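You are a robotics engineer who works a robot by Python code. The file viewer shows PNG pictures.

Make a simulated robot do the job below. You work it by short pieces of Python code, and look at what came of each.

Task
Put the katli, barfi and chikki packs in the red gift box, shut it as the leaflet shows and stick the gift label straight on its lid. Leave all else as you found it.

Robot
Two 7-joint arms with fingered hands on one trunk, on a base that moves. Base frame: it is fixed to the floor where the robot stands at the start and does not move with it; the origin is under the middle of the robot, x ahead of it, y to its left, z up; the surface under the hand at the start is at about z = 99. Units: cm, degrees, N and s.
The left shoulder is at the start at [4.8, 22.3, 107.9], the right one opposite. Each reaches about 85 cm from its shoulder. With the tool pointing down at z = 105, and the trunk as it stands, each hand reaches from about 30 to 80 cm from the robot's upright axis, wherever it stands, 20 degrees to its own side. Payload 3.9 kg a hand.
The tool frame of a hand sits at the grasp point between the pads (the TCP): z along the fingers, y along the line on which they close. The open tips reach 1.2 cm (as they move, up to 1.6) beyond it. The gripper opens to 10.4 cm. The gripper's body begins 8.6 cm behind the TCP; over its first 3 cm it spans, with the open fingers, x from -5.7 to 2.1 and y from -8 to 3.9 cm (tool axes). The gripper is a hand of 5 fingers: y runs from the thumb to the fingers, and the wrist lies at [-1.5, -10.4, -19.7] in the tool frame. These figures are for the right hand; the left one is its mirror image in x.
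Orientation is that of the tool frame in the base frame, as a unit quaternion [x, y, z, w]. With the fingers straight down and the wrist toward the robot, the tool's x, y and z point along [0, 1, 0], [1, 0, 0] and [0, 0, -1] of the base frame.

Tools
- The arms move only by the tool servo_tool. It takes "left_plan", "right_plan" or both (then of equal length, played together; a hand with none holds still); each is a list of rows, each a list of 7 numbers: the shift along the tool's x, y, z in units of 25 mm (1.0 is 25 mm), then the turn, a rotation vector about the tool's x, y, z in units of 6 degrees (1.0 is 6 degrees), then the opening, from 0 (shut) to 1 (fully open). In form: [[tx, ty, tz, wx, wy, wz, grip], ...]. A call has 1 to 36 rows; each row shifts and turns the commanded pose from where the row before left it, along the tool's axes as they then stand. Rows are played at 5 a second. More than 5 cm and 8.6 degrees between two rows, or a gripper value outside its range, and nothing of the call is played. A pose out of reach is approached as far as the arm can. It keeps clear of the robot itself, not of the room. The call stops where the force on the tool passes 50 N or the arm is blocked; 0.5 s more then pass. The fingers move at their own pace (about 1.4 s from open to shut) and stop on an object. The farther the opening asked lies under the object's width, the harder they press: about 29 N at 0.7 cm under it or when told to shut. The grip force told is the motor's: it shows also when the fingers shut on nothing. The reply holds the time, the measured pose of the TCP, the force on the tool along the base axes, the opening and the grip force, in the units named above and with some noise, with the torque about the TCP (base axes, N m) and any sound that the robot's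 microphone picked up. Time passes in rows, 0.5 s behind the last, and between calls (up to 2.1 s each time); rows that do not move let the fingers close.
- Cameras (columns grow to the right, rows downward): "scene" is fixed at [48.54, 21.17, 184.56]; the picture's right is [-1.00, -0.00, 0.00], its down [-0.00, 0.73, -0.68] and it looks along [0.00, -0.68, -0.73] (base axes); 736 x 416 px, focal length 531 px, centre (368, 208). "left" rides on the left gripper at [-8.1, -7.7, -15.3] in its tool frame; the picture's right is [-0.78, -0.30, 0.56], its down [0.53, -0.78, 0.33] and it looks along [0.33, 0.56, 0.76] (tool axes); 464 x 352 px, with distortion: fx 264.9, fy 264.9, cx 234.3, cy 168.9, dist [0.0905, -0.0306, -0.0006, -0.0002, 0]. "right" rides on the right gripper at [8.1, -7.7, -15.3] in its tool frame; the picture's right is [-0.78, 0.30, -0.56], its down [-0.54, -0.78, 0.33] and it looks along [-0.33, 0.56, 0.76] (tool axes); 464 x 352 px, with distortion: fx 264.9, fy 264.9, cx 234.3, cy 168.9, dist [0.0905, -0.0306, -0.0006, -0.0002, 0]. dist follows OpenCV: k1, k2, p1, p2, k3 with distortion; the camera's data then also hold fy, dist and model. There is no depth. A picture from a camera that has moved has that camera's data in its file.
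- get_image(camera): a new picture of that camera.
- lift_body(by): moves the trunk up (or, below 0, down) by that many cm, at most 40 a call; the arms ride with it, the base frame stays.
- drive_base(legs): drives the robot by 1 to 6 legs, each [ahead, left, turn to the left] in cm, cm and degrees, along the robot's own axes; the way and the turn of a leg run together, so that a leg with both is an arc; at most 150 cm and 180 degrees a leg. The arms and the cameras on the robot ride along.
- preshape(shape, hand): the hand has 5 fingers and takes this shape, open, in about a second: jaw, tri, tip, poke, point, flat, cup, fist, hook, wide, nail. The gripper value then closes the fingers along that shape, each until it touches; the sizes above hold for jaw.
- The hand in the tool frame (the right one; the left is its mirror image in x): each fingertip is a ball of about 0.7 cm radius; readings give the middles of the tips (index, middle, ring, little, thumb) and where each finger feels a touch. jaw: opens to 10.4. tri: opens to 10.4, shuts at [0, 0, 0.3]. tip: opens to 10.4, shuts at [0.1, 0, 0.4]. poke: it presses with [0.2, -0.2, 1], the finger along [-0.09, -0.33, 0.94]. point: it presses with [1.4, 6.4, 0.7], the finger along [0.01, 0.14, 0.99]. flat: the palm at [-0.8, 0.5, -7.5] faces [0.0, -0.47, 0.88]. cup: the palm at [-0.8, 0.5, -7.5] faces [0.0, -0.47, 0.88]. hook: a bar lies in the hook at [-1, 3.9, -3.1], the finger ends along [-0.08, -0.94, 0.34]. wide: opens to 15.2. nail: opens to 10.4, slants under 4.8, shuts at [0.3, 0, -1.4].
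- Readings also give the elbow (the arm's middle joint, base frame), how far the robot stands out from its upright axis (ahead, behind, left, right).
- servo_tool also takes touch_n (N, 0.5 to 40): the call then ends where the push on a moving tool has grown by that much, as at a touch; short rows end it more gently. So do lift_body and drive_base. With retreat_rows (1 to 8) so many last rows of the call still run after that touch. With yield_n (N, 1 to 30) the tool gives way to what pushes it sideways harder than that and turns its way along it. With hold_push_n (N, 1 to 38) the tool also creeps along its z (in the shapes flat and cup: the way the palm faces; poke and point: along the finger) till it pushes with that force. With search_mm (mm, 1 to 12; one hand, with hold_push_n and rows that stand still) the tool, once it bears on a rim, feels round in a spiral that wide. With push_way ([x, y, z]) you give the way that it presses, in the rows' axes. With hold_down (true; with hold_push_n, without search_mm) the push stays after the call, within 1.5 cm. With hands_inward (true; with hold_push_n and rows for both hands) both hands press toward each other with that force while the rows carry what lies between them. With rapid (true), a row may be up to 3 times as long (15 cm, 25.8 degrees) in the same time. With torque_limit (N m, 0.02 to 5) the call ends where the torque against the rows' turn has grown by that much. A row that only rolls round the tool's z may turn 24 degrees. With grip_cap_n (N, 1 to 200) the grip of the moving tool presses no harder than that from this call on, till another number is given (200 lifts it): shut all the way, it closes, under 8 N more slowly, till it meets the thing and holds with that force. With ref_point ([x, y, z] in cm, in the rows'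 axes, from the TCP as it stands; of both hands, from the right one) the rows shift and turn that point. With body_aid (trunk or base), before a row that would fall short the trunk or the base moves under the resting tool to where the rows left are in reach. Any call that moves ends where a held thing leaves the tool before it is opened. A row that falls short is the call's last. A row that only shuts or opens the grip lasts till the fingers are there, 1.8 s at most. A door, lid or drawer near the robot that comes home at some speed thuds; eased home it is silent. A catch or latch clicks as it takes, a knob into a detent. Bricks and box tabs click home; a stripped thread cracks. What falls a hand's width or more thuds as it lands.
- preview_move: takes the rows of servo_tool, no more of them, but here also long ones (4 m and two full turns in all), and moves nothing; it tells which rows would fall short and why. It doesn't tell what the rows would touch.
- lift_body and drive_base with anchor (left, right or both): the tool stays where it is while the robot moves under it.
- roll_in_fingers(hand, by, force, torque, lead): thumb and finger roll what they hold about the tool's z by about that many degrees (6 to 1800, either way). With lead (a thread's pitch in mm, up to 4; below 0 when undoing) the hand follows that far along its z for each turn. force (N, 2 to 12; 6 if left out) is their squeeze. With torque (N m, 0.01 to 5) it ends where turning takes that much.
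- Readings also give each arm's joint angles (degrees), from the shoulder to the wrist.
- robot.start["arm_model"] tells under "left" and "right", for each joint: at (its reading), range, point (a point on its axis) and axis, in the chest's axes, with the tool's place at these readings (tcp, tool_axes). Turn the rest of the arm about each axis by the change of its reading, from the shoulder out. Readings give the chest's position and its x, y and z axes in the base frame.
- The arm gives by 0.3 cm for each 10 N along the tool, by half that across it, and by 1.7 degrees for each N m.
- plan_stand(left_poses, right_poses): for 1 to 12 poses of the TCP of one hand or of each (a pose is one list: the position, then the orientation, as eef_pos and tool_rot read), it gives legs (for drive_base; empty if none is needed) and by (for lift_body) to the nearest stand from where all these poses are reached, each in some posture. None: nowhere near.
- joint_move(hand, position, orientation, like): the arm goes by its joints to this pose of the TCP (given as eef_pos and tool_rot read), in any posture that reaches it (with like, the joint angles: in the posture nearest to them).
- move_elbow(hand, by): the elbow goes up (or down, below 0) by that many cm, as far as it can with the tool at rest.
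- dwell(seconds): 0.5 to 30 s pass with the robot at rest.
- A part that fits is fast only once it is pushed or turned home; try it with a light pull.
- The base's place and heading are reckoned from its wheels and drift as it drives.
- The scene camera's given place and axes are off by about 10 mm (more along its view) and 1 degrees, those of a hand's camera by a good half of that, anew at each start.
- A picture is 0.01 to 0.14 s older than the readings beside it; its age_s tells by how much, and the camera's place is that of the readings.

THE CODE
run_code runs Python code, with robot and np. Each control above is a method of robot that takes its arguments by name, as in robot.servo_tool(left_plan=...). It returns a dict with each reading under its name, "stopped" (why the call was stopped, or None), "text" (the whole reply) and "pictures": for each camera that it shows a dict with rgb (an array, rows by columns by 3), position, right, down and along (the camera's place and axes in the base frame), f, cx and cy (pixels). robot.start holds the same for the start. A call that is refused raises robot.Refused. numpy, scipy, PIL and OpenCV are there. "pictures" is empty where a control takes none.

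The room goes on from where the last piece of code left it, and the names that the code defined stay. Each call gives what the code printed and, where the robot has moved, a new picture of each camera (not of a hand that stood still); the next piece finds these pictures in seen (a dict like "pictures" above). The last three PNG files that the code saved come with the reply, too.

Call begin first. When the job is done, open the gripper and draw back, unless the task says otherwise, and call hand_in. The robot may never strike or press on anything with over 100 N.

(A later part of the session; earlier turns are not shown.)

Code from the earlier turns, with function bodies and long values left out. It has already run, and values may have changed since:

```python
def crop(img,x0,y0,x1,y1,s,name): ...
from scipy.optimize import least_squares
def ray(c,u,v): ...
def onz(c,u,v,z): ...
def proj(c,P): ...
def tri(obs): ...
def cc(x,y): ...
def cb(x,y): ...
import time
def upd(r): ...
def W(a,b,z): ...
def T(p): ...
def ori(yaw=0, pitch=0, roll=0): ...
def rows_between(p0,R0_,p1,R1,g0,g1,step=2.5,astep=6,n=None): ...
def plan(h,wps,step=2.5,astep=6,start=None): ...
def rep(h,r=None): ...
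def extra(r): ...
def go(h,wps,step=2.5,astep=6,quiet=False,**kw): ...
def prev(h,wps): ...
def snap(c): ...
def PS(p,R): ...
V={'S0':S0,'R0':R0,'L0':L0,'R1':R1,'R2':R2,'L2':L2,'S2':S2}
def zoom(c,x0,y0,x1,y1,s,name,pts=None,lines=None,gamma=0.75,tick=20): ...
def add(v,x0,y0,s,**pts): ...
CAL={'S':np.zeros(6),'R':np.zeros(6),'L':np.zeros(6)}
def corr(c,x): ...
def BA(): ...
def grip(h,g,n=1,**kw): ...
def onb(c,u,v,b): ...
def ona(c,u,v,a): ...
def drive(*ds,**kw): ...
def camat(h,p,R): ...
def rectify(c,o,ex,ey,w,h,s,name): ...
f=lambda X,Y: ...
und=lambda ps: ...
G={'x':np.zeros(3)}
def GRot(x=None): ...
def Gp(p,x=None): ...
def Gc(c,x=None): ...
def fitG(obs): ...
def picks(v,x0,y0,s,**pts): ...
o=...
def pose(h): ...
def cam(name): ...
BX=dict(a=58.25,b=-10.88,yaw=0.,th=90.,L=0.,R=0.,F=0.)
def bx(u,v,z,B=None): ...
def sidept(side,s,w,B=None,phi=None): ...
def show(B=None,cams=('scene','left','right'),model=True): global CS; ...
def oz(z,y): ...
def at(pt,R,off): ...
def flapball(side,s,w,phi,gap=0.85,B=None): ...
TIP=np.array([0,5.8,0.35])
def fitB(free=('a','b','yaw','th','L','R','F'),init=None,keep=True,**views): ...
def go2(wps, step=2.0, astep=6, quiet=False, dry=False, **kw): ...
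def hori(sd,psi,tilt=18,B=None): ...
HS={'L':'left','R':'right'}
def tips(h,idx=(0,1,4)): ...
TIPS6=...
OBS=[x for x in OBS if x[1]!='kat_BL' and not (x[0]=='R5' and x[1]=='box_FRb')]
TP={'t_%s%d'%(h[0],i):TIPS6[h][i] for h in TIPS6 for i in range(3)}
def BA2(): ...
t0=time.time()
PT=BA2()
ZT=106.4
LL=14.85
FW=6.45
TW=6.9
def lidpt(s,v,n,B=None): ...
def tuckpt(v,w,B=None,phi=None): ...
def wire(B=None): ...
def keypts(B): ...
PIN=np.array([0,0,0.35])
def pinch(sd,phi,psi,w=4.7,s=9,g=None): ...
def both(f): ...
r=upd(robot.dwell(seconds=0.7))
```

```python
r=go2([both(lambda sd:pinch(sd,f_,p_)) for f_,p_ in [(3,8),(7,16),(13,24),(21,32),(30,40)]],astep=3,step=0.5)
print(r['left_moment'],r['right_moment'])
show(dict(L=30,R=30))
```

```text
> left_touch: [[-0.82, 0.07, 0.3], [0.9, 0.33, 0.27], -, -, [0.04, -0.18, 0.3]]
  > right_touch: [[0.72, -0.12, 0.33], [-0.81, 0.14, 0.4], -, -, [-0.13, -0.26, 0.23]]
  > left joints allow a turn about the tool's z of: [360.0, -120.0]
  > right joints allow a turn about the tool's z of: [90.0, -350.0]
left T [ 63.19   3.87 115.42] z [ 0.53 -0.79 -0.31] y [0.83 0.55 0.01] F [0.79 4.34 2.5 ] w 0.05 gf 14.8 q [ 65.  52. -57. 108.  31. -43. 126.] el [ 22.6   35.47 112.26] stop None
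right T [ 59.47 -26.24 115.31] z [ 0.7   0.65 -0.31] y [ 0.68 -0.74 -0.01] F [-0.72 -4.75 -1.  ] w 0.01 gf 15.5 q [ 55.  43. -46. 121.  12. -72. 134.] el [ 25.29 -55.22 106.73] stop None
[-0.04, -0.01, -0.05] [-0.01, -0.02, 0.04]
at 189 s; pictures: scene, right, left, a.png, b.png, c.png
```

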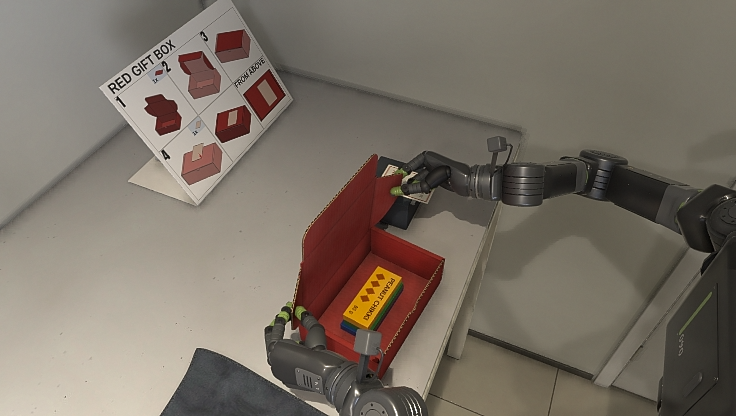

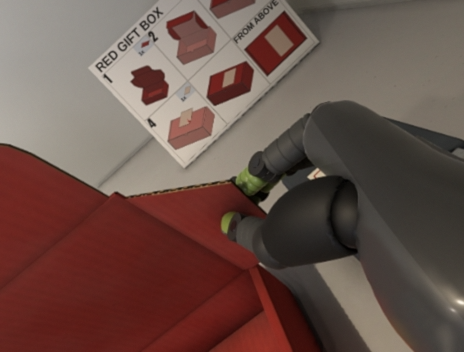

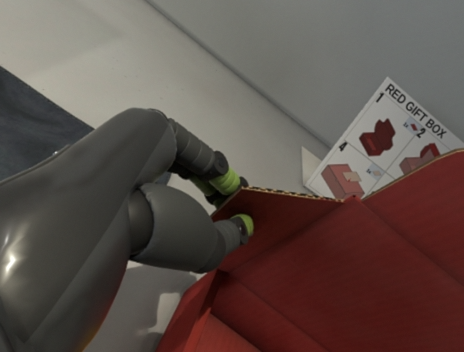

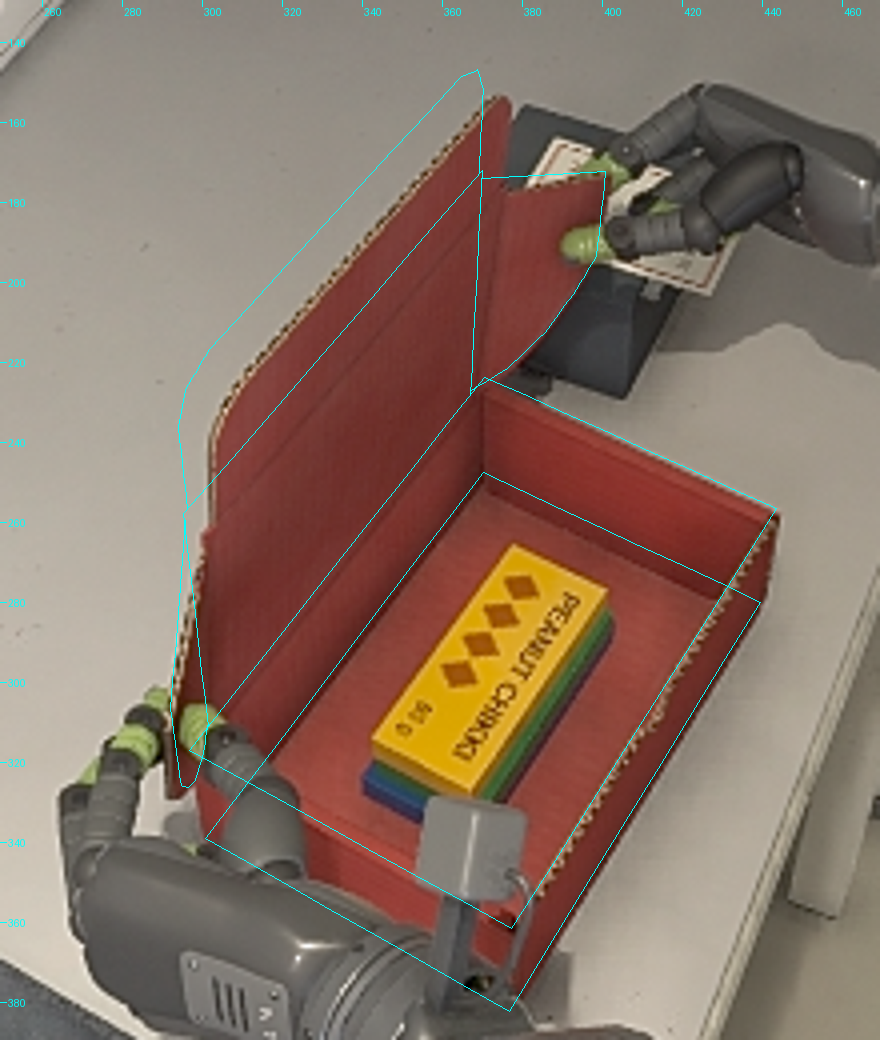

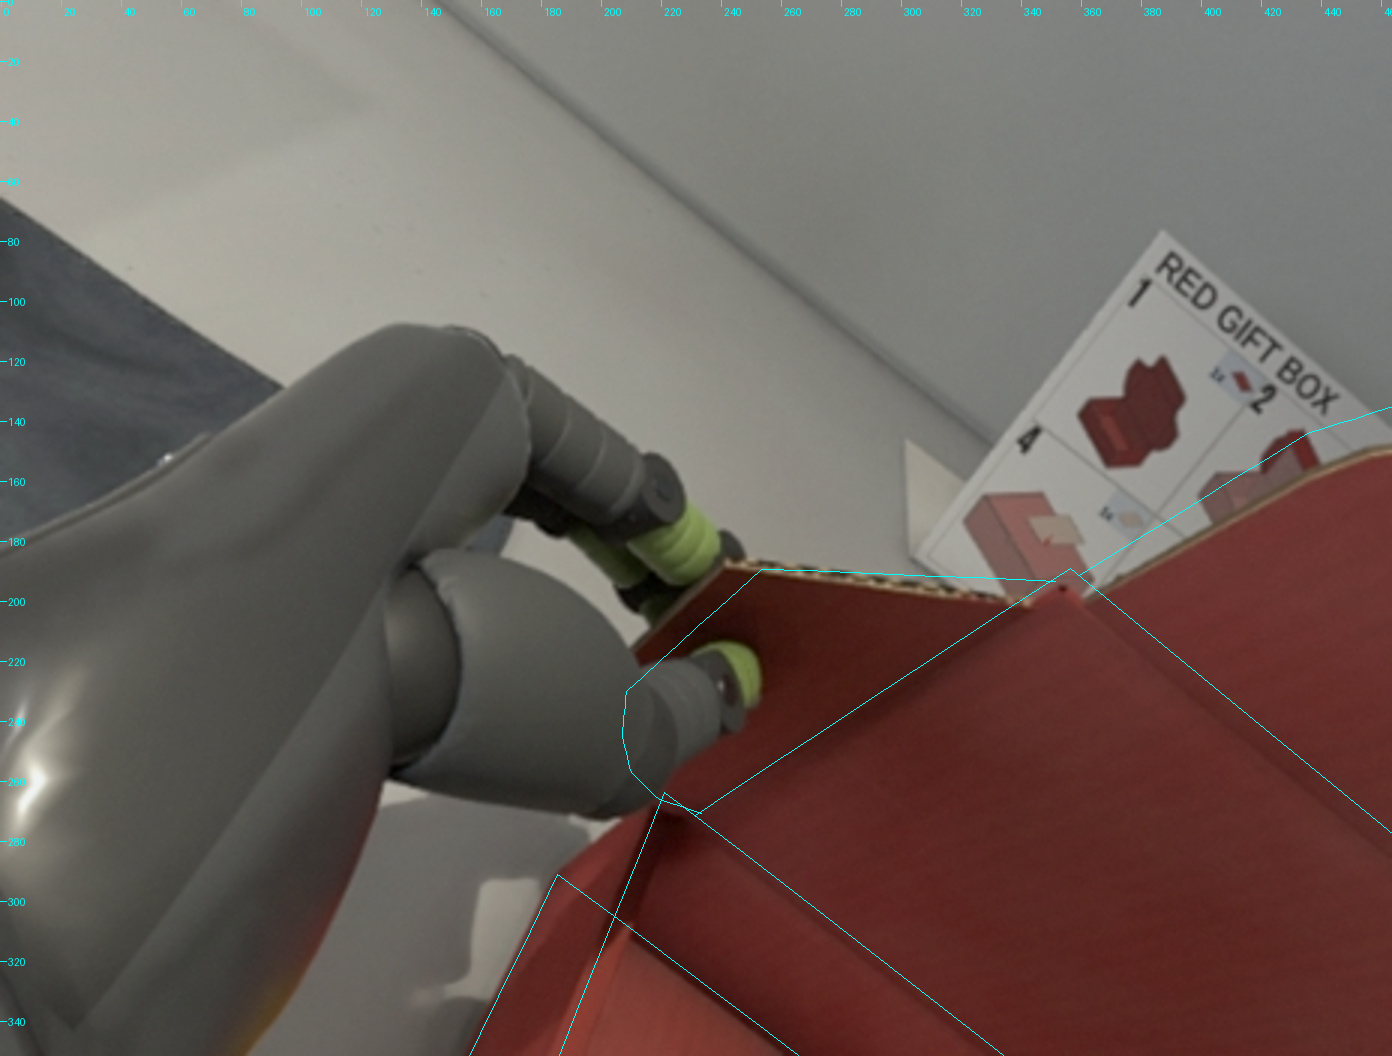

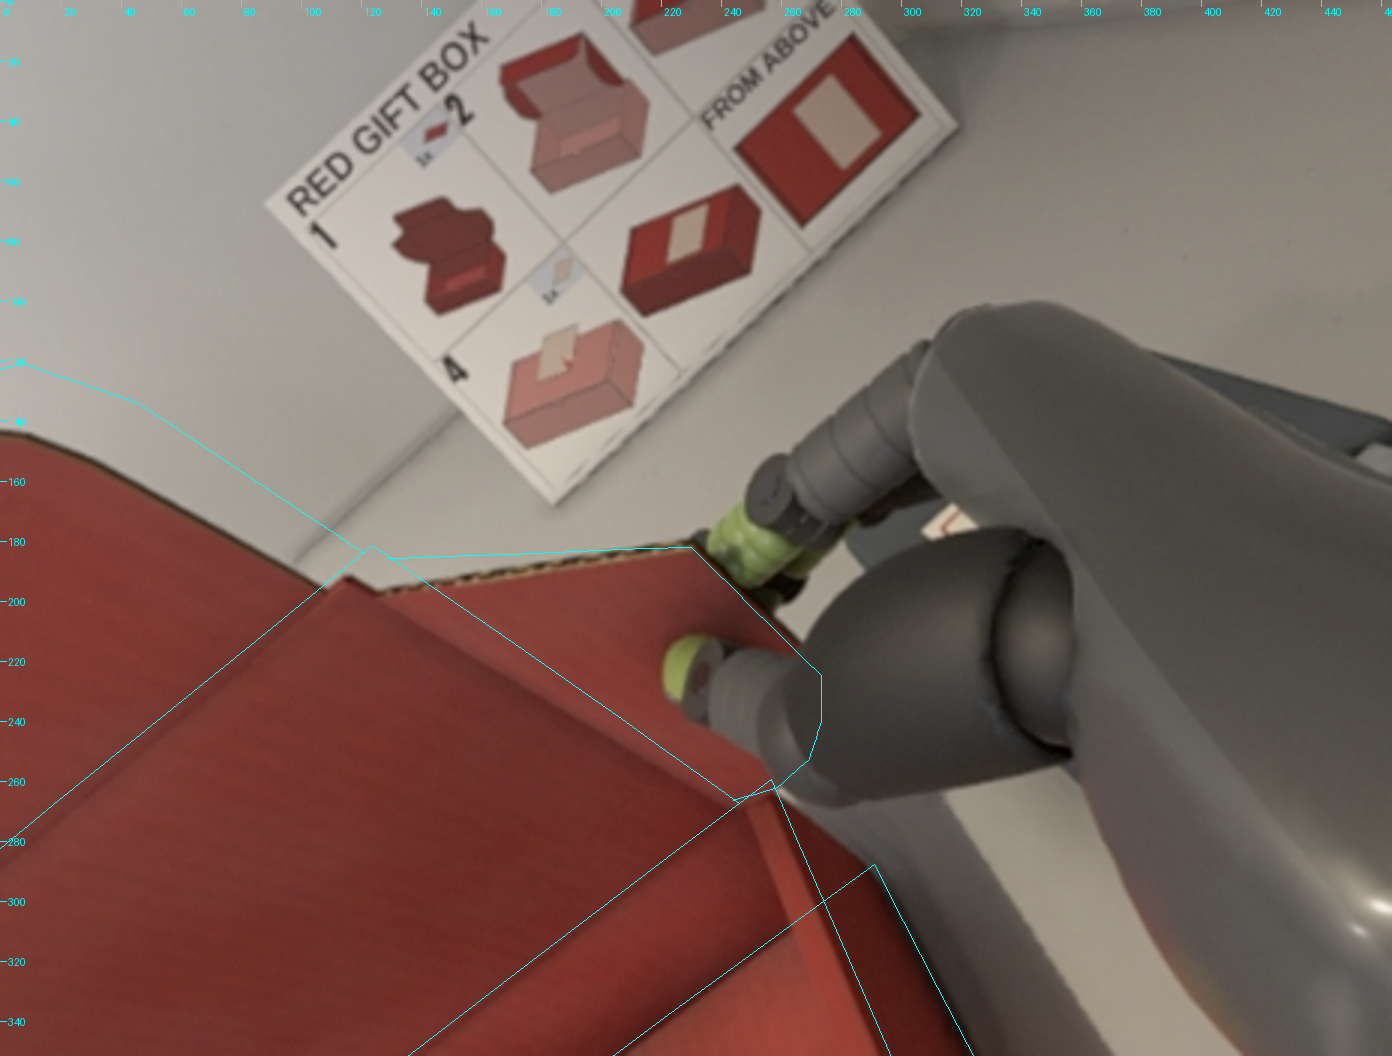

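```python
wp=[both(lambda sd:pinch(sd,f_,p_)) for f_,p_ in [(40,44),(50,48),(60,52),(70,55),(82,58)]]
go2(wp,dry=True)
r=go2(wp,astep=2,step=0.4)
print(r['left_moment'],r['right_moment'])
show(dict(L=82,R=82))
```

```text
every row is in reach
  > left_touch: [[-1.12, 0.17, 0.5], [0.7, 0.16, 0.91], -, -, [-0.1, -0.57, -0.29]]
  > right_touch: [[1.01, 0.08, 0.65], [-0.23, 0.13, 1.01], -, -, [0.25, -0.79, -0.3]]
  > left joints allow a turn about the tool's z of: [80.0, -80.0]
  > right joints allow a turn about the tool's z of: [50.0, -130.0]
left T [ 60.58   0.65 115.43] z [ 0.75 -0.59 -0.31] y [ 0.62  0.79 -0.  ] F [ 1.96  7.76 -0.4 ] w 0.0 gf 15.0 q [ 64.  40. -57. 118.   9. -78. 142.] el [ 26.93  30.32 109.43] stop None
right T [ 57.77 -22.52 115.3 ] z [ 0.87  0.39 -0.31] y [ 0.41 -0.91  0.01] F [-0.46 -8.75 -1.3 ] w 0.01 gf 14.9 q [  59.   26.  -55.  120.   -8. -101.  140.] el [ 29.94 -46.54 105.34] stop None
[-0.06, 0.02, 0.29] [-0.02, 0.02, -0.35]
at 193 s; pictures: scene, right, left, a.png, b.png, c.png
```

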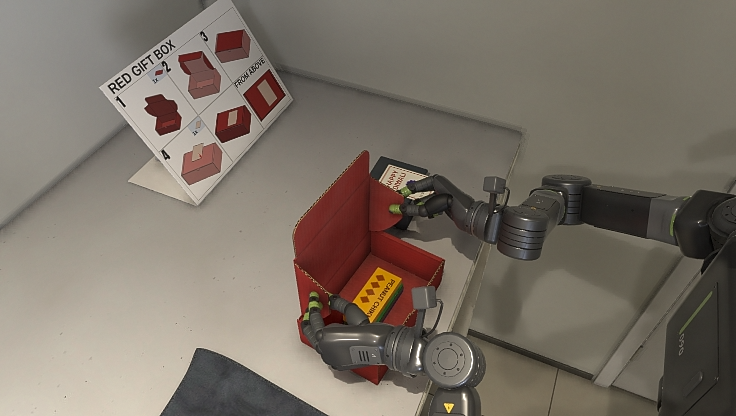

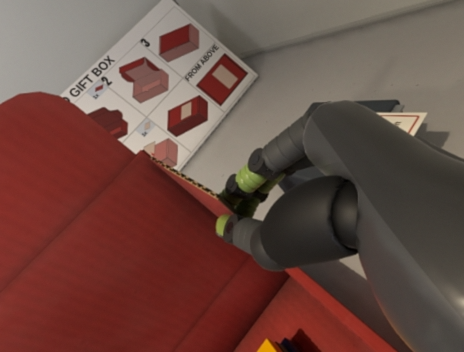

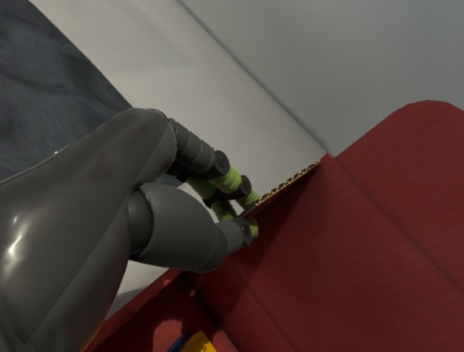

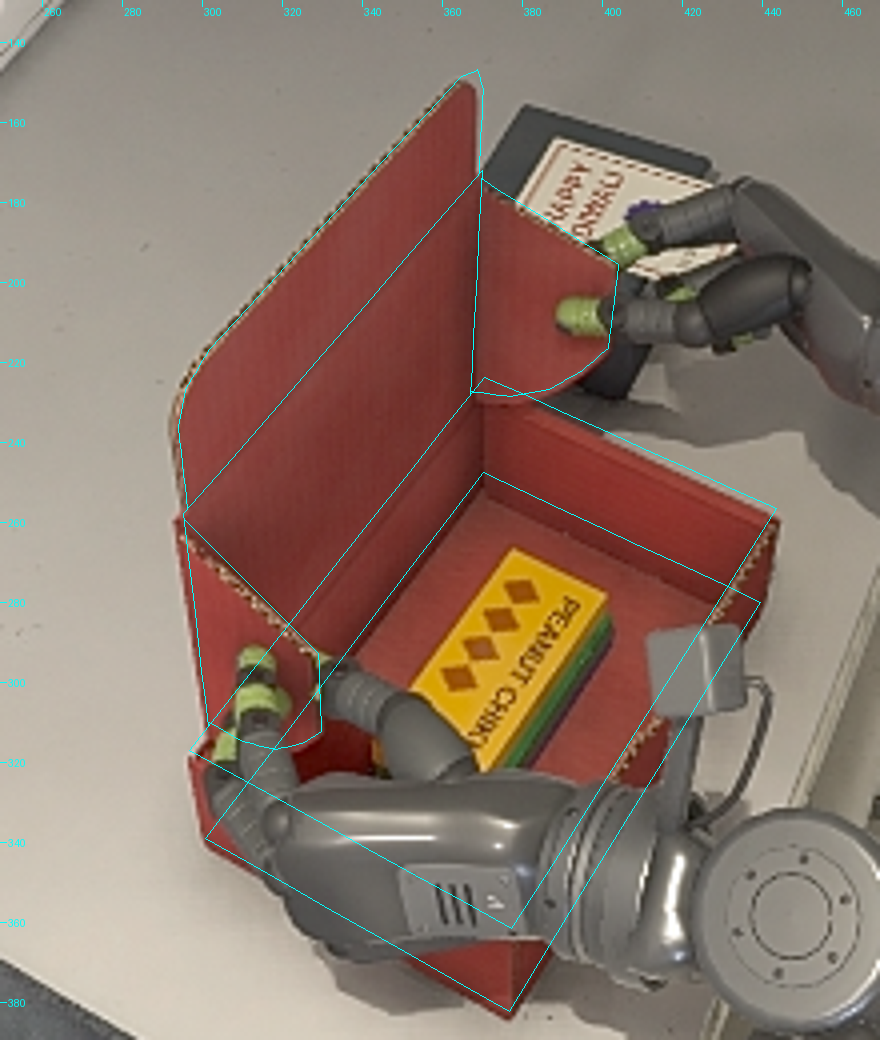

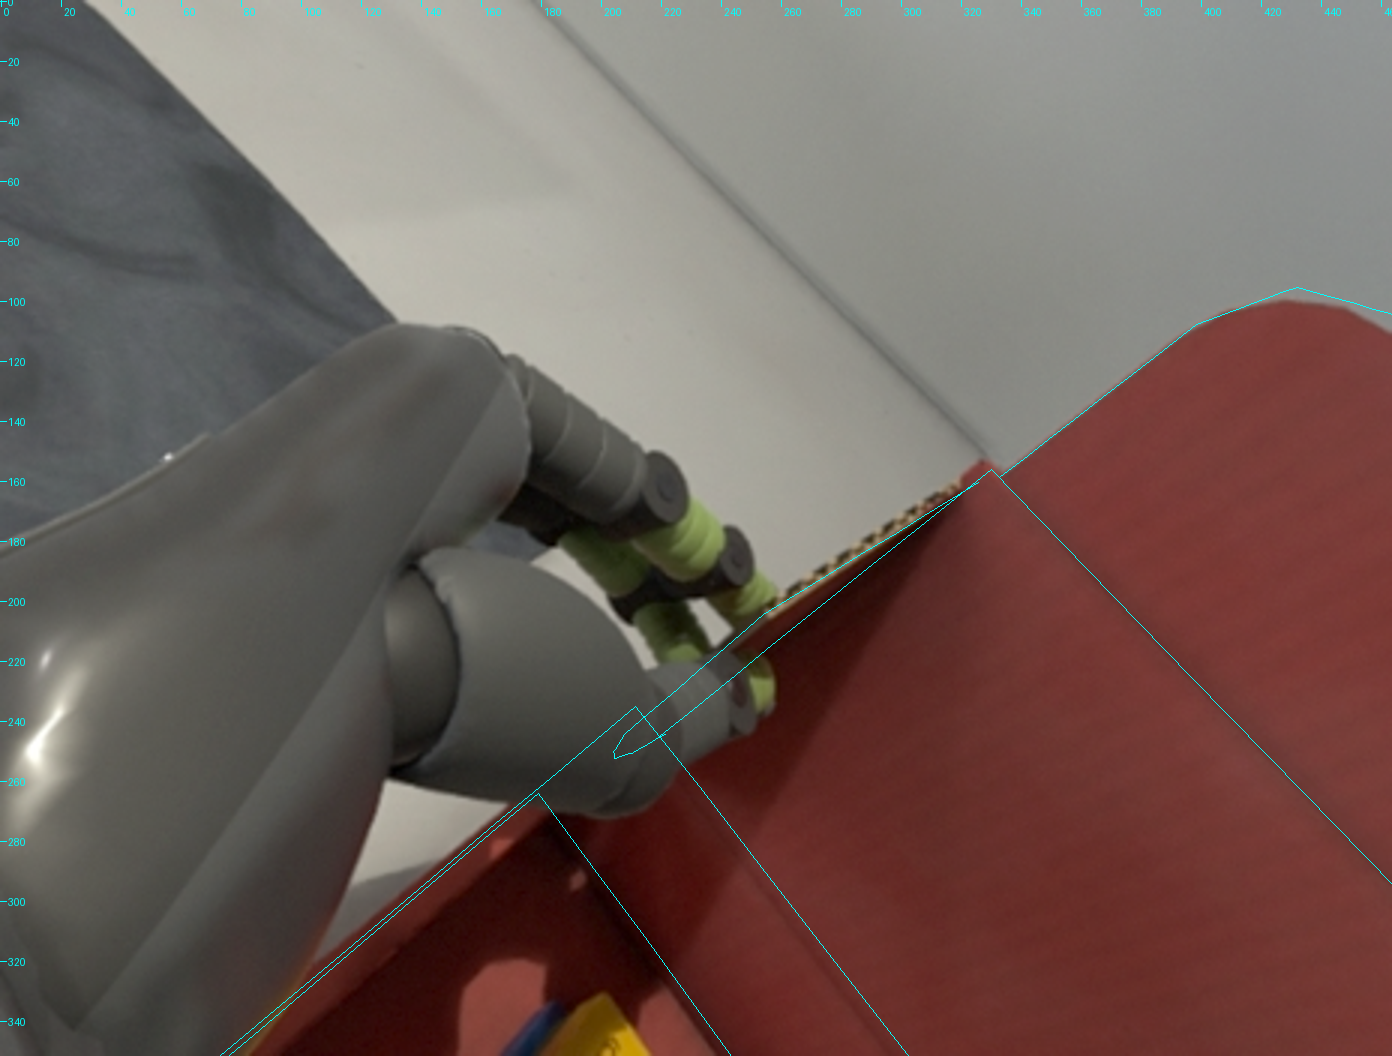

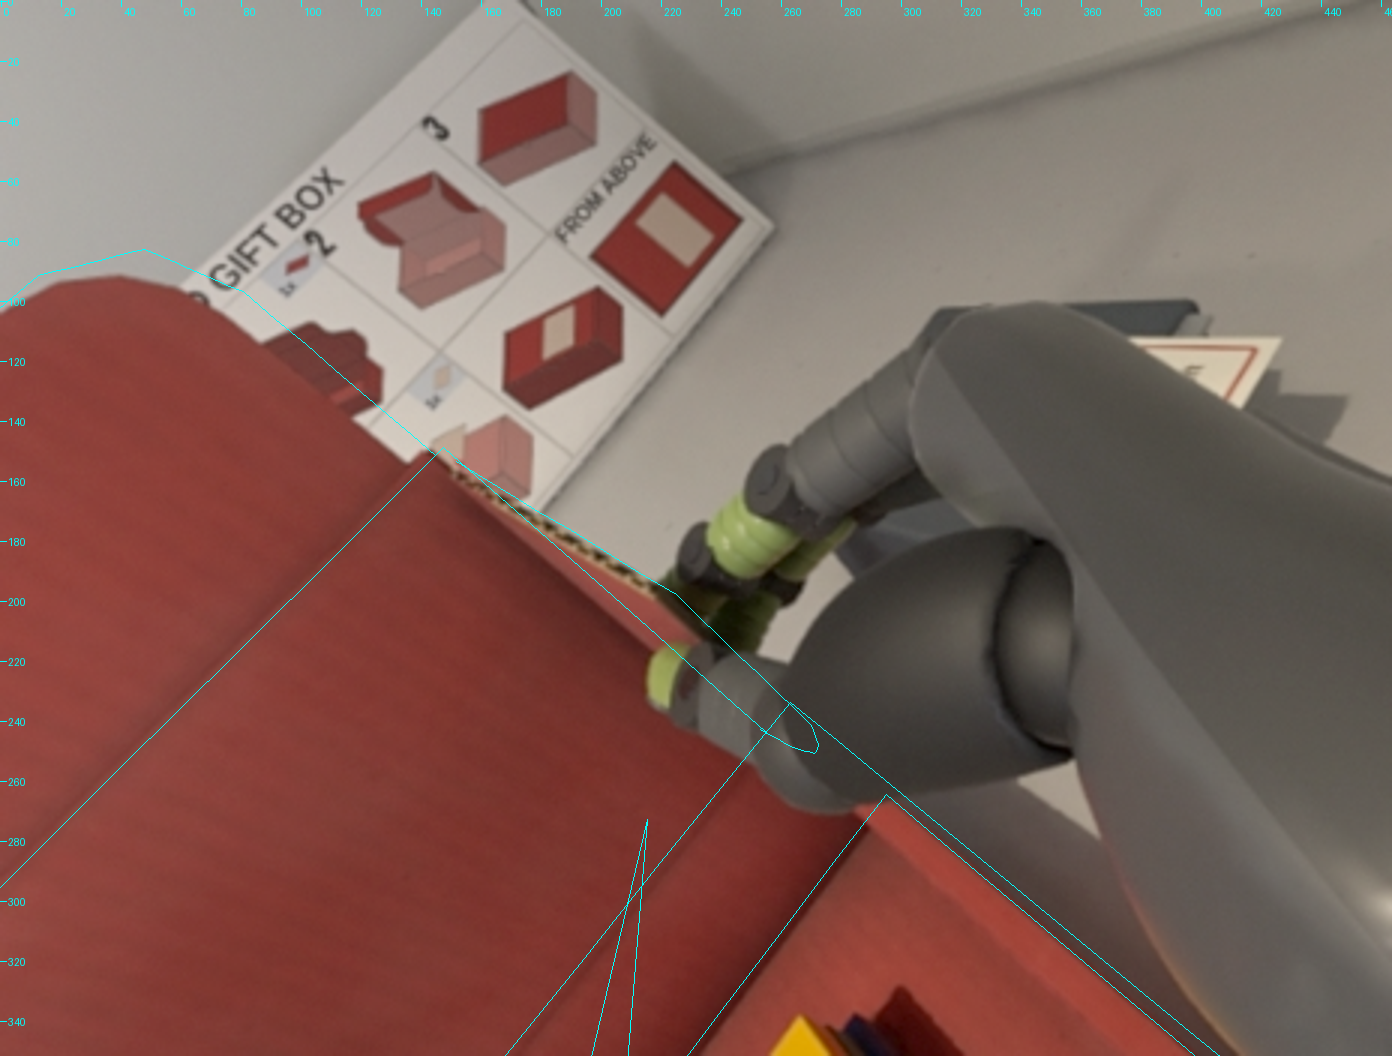

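```python
r=go2([both(lambda sd:pinch(sd,70,55,g=0.0))],astep=2,step=0.4,quiet=True)
r=go2([both(lambda sd:(None,None,0.45))],quiet=True)
r=go2([both(lambda sd:pinch(sd,62,55,w=9.0))],step=1)
show(dict(L=60,R=60))
```

```text
> left joints allow a turn about the tool's z of: [70.0, -80.0]
  > right joints allow a turn about the tool's z of: [40.0, -120.0]
left T [ 57.51   4.29 115.17] z [ 0.7  -0.64 -0.31] y [0.67 0.74 0.  ] F [-0.72 -0.09 -0.7 ] w 4.78 gf 0.0 q [ 61.  51. -55. 125.  14. -70. 142.] el [ 22.2   35.28 110.73] stop None
right T [ 54.01 -25.39 115.18] z [ 0.84  0.45 -0.31] y [ 0.47 -0.88 -0.  ] F [ 0.3 -0.2  0.4] w 4.72 gf 0.1 q [  55.   34.  -51.  131.   -3. -100.  140.] el [ 27.37 -50.69 104.98] stop None
at 198 s; pictures: scene, right, left, a.png, b.png, c.png
```

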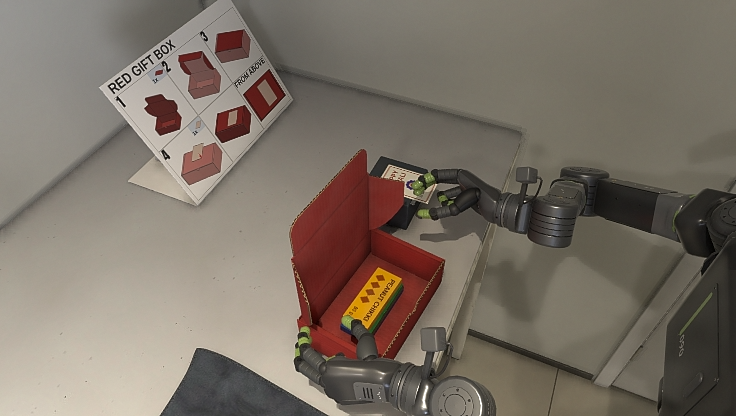

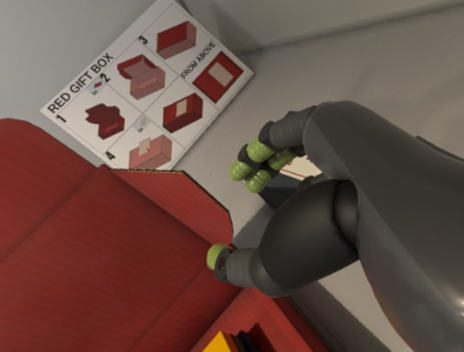

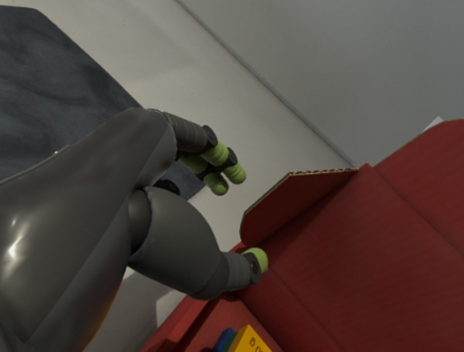

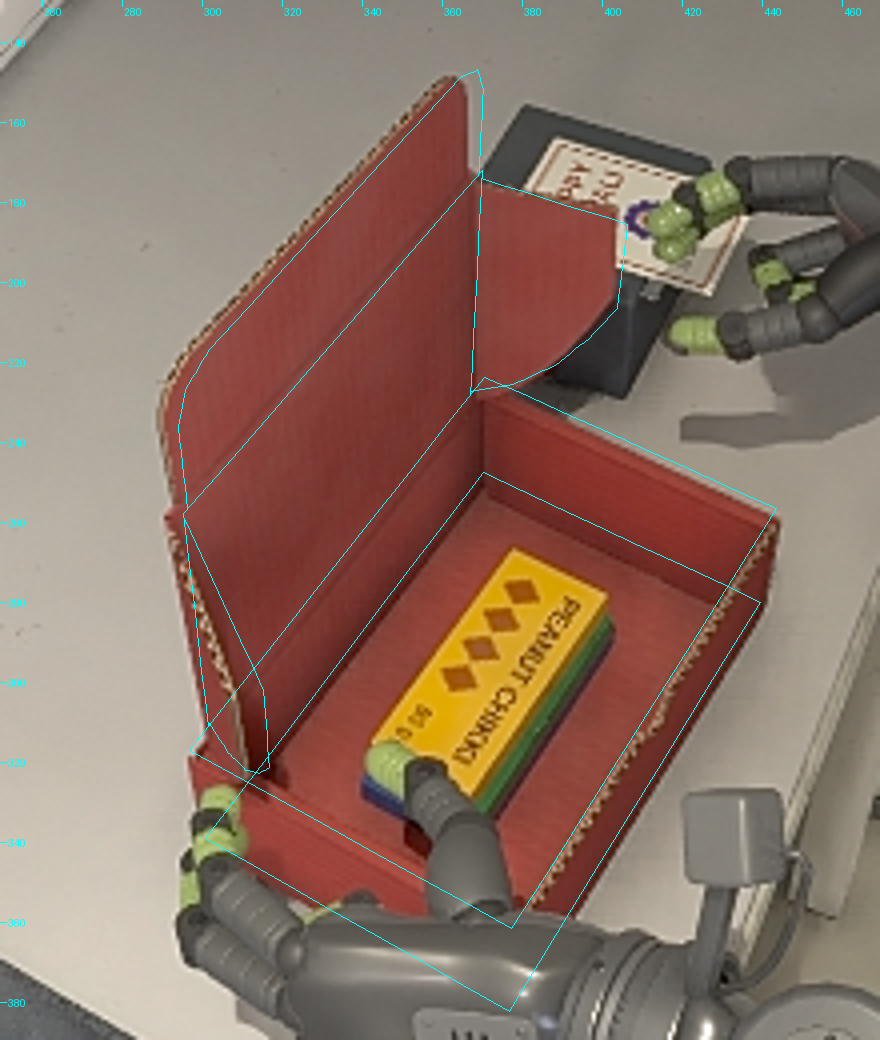

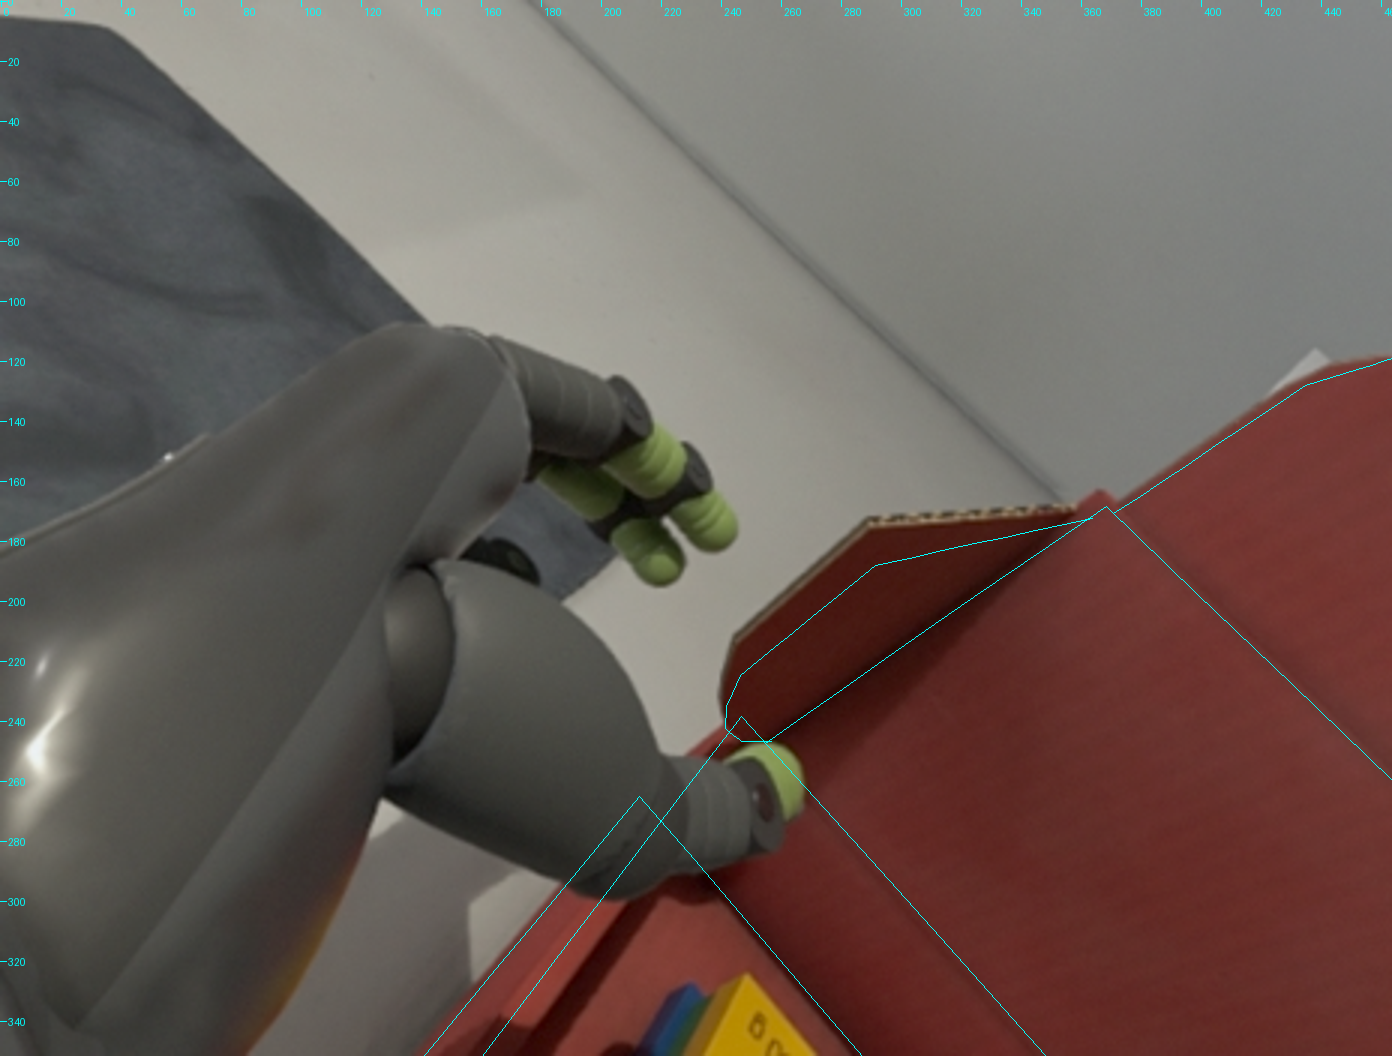

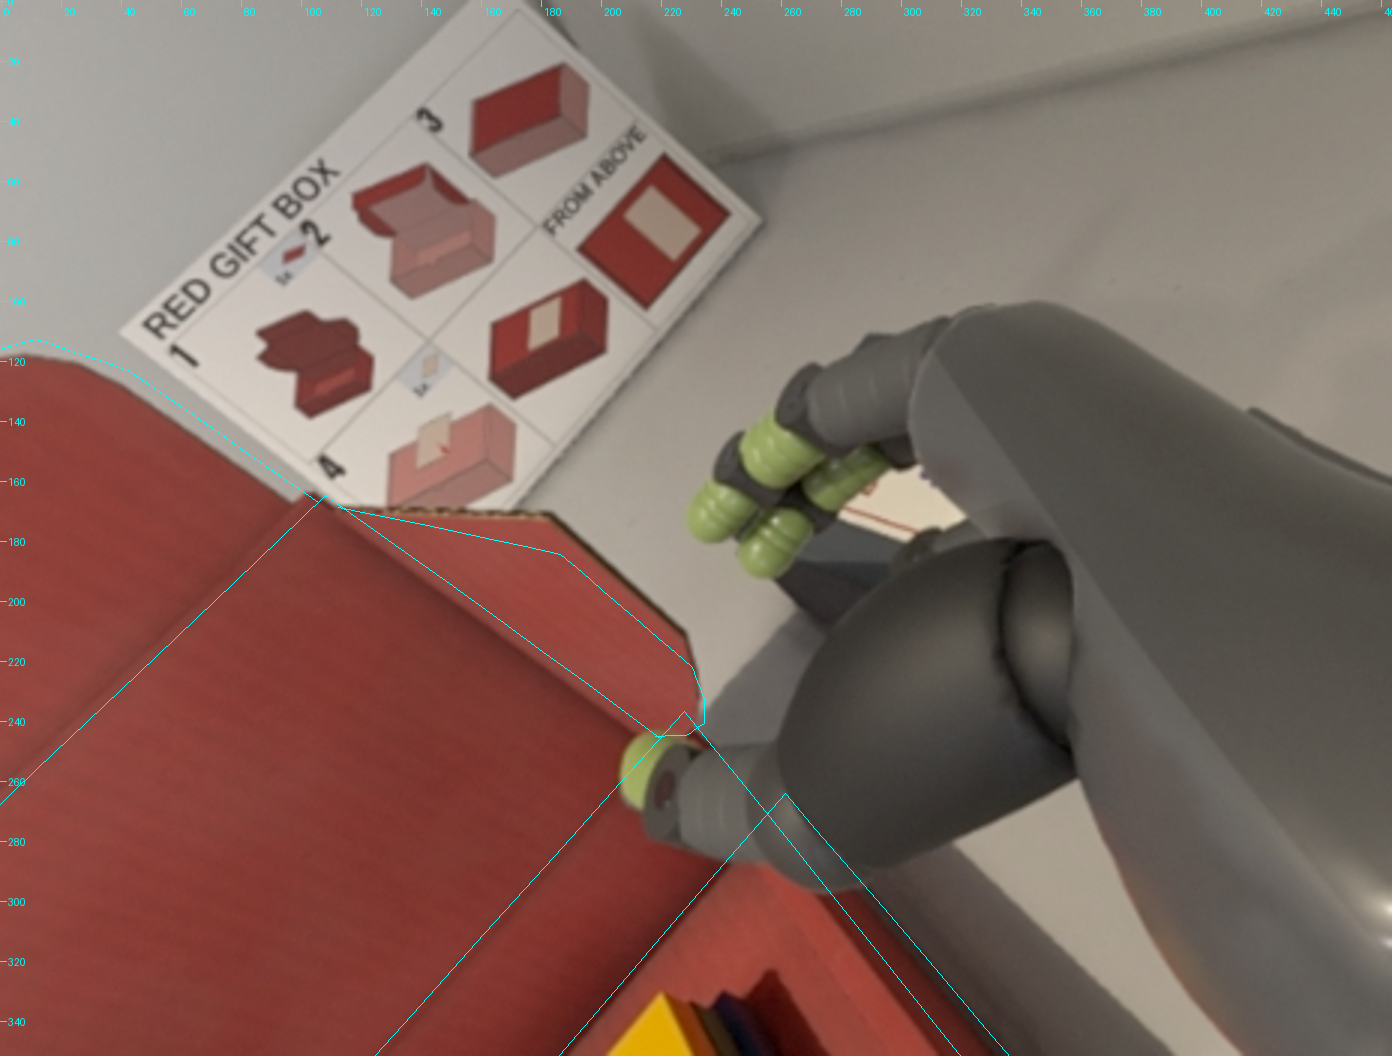

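```python
fitB(init=dict(L=50,R=50),scene=dict(FRt=(780,520),BLt=(189,757),R1=(618,207),R2=(617,292),L1=(240,697),lidL=(166,516)),
     left=dict(lidL=(1102,489),L1=(867,518),L2=(733,636)),
     right=dict(R1=(552,512),R2=(687,633),lidR=(306,492)))
def push(sd,phi,psi=5,w=5.0,s=9,gap=0.72,g=1.0,tilt=18):
    R=hori(sd,psi,tilt);return (at(flapball(sd,s,w,phi,gap=gap),R,TIP),R,g)
w1=both(lambda sd:(pinch(sd,45,40,w=12.5)[0],hori(sd,35),1.0))
w2=both(lambda sd:push(sd,BX[sd],gap=4.5,w=6.5))
w3=both(lambda sd:push(sd,BX[sd],gap=1.5))
go2([w1,w2,w3]+[both(lambda sd:push(sd,f_)) for f_ in (90,120,140)],dry=True)
r=go2([w1,w2,w3],step=1.2,astep=4)
```

```text
{'a': 56.4, 'b': -10.3, 'yaw': -6.9, 'th': 91.5, 'L': 54.1, 'R': 50.5, 'F': 0.0} res [0.8 0.9 1.5 1.8 2.4 0.5 1.6 0.3 0.5 1.  0.6 3.4]
every row is in reach
  > left joints allow a turn about the tool's z of: [110.0, -130.0]
  > right joints allow a turn about the tool's z of: [150.0, -20.0]
left T [ 57.03   4.17 115.62] z [-0.03 -0.95 -0.31] y [ 1.   -0.03 -0.  ] F [-0.19  0.46  0.3 ] w 9.61 gf 0.1 q [ 70.  59. -61.  95. 120. -34.  38.] el [ 20.32  37.92 114.66] stop None
right T [ 53.94 -24.87 115.52] z [ 0.2   0.93 -0.31] y [ 0.98 -0.21 -0.01] F [ 0.44  0.51 -0.7 ] w 9.59 gf 0.0 q [ 59.  61. -50. 117.  63. -32.  96.] el [ 19.07 -61.88 112.41] stop None
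at 202 s; pictures: scene, right, left
```

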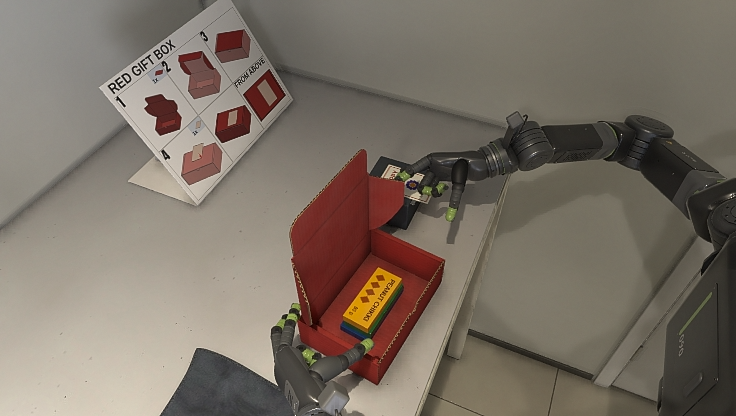

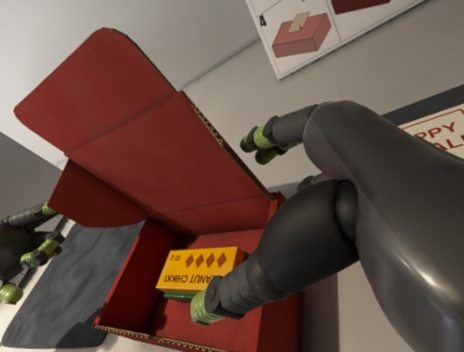

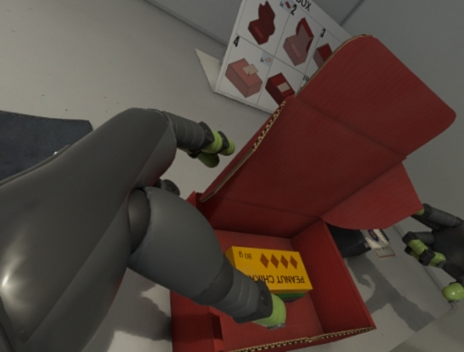

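```python
wf=lambda f_:5.0-0.011*(f_-52)
r=go2([both(lambda sd:push(sd,BX[sd]))]+[both(lambda sd:push(sd,f_,w=wf(f_))) for f_ in (60,70,80,90,100)],step=0.35)
show(dict(L=100,R=100))
```

```text
> left_touch: [[-1.27, 5.86, 0.82], -, -, -, -]
  > right_touch: [[1.35, 5.88, 0.99], -, -, -, -]
  > left joints allow a turn about the tool's z of: [130.0, -140.0]
  > right joints allow a turn about the tool's z of: [120.0, -360.0]
left T [ 55.55   0.44 115.68] z [-0.03 -0.95 -0.31] y [ 1.   -0.04  0.  ] F [-0.92  1.68  0.6 ] w 9.74 gf 0.1 q [ 72.  58. -65. 101. 111. -28.  49.] el [ 20.74  37.89 115.22] stop None
right T [ 52.52 -20.38 115.65] z [ 0.2   0.93 -0.31] y [ 0.98 -0.21  0.  ] F [ 0.06 -1.17  0.2 ] w 9.55 gf 0.2 q [ 57.  55. -48. 121.  52. -38. 106.] el [ 21.37 -59.81 110.17] stop None
at 210 s; pictures: scene, right, left, a.png, b.png, c.png
```

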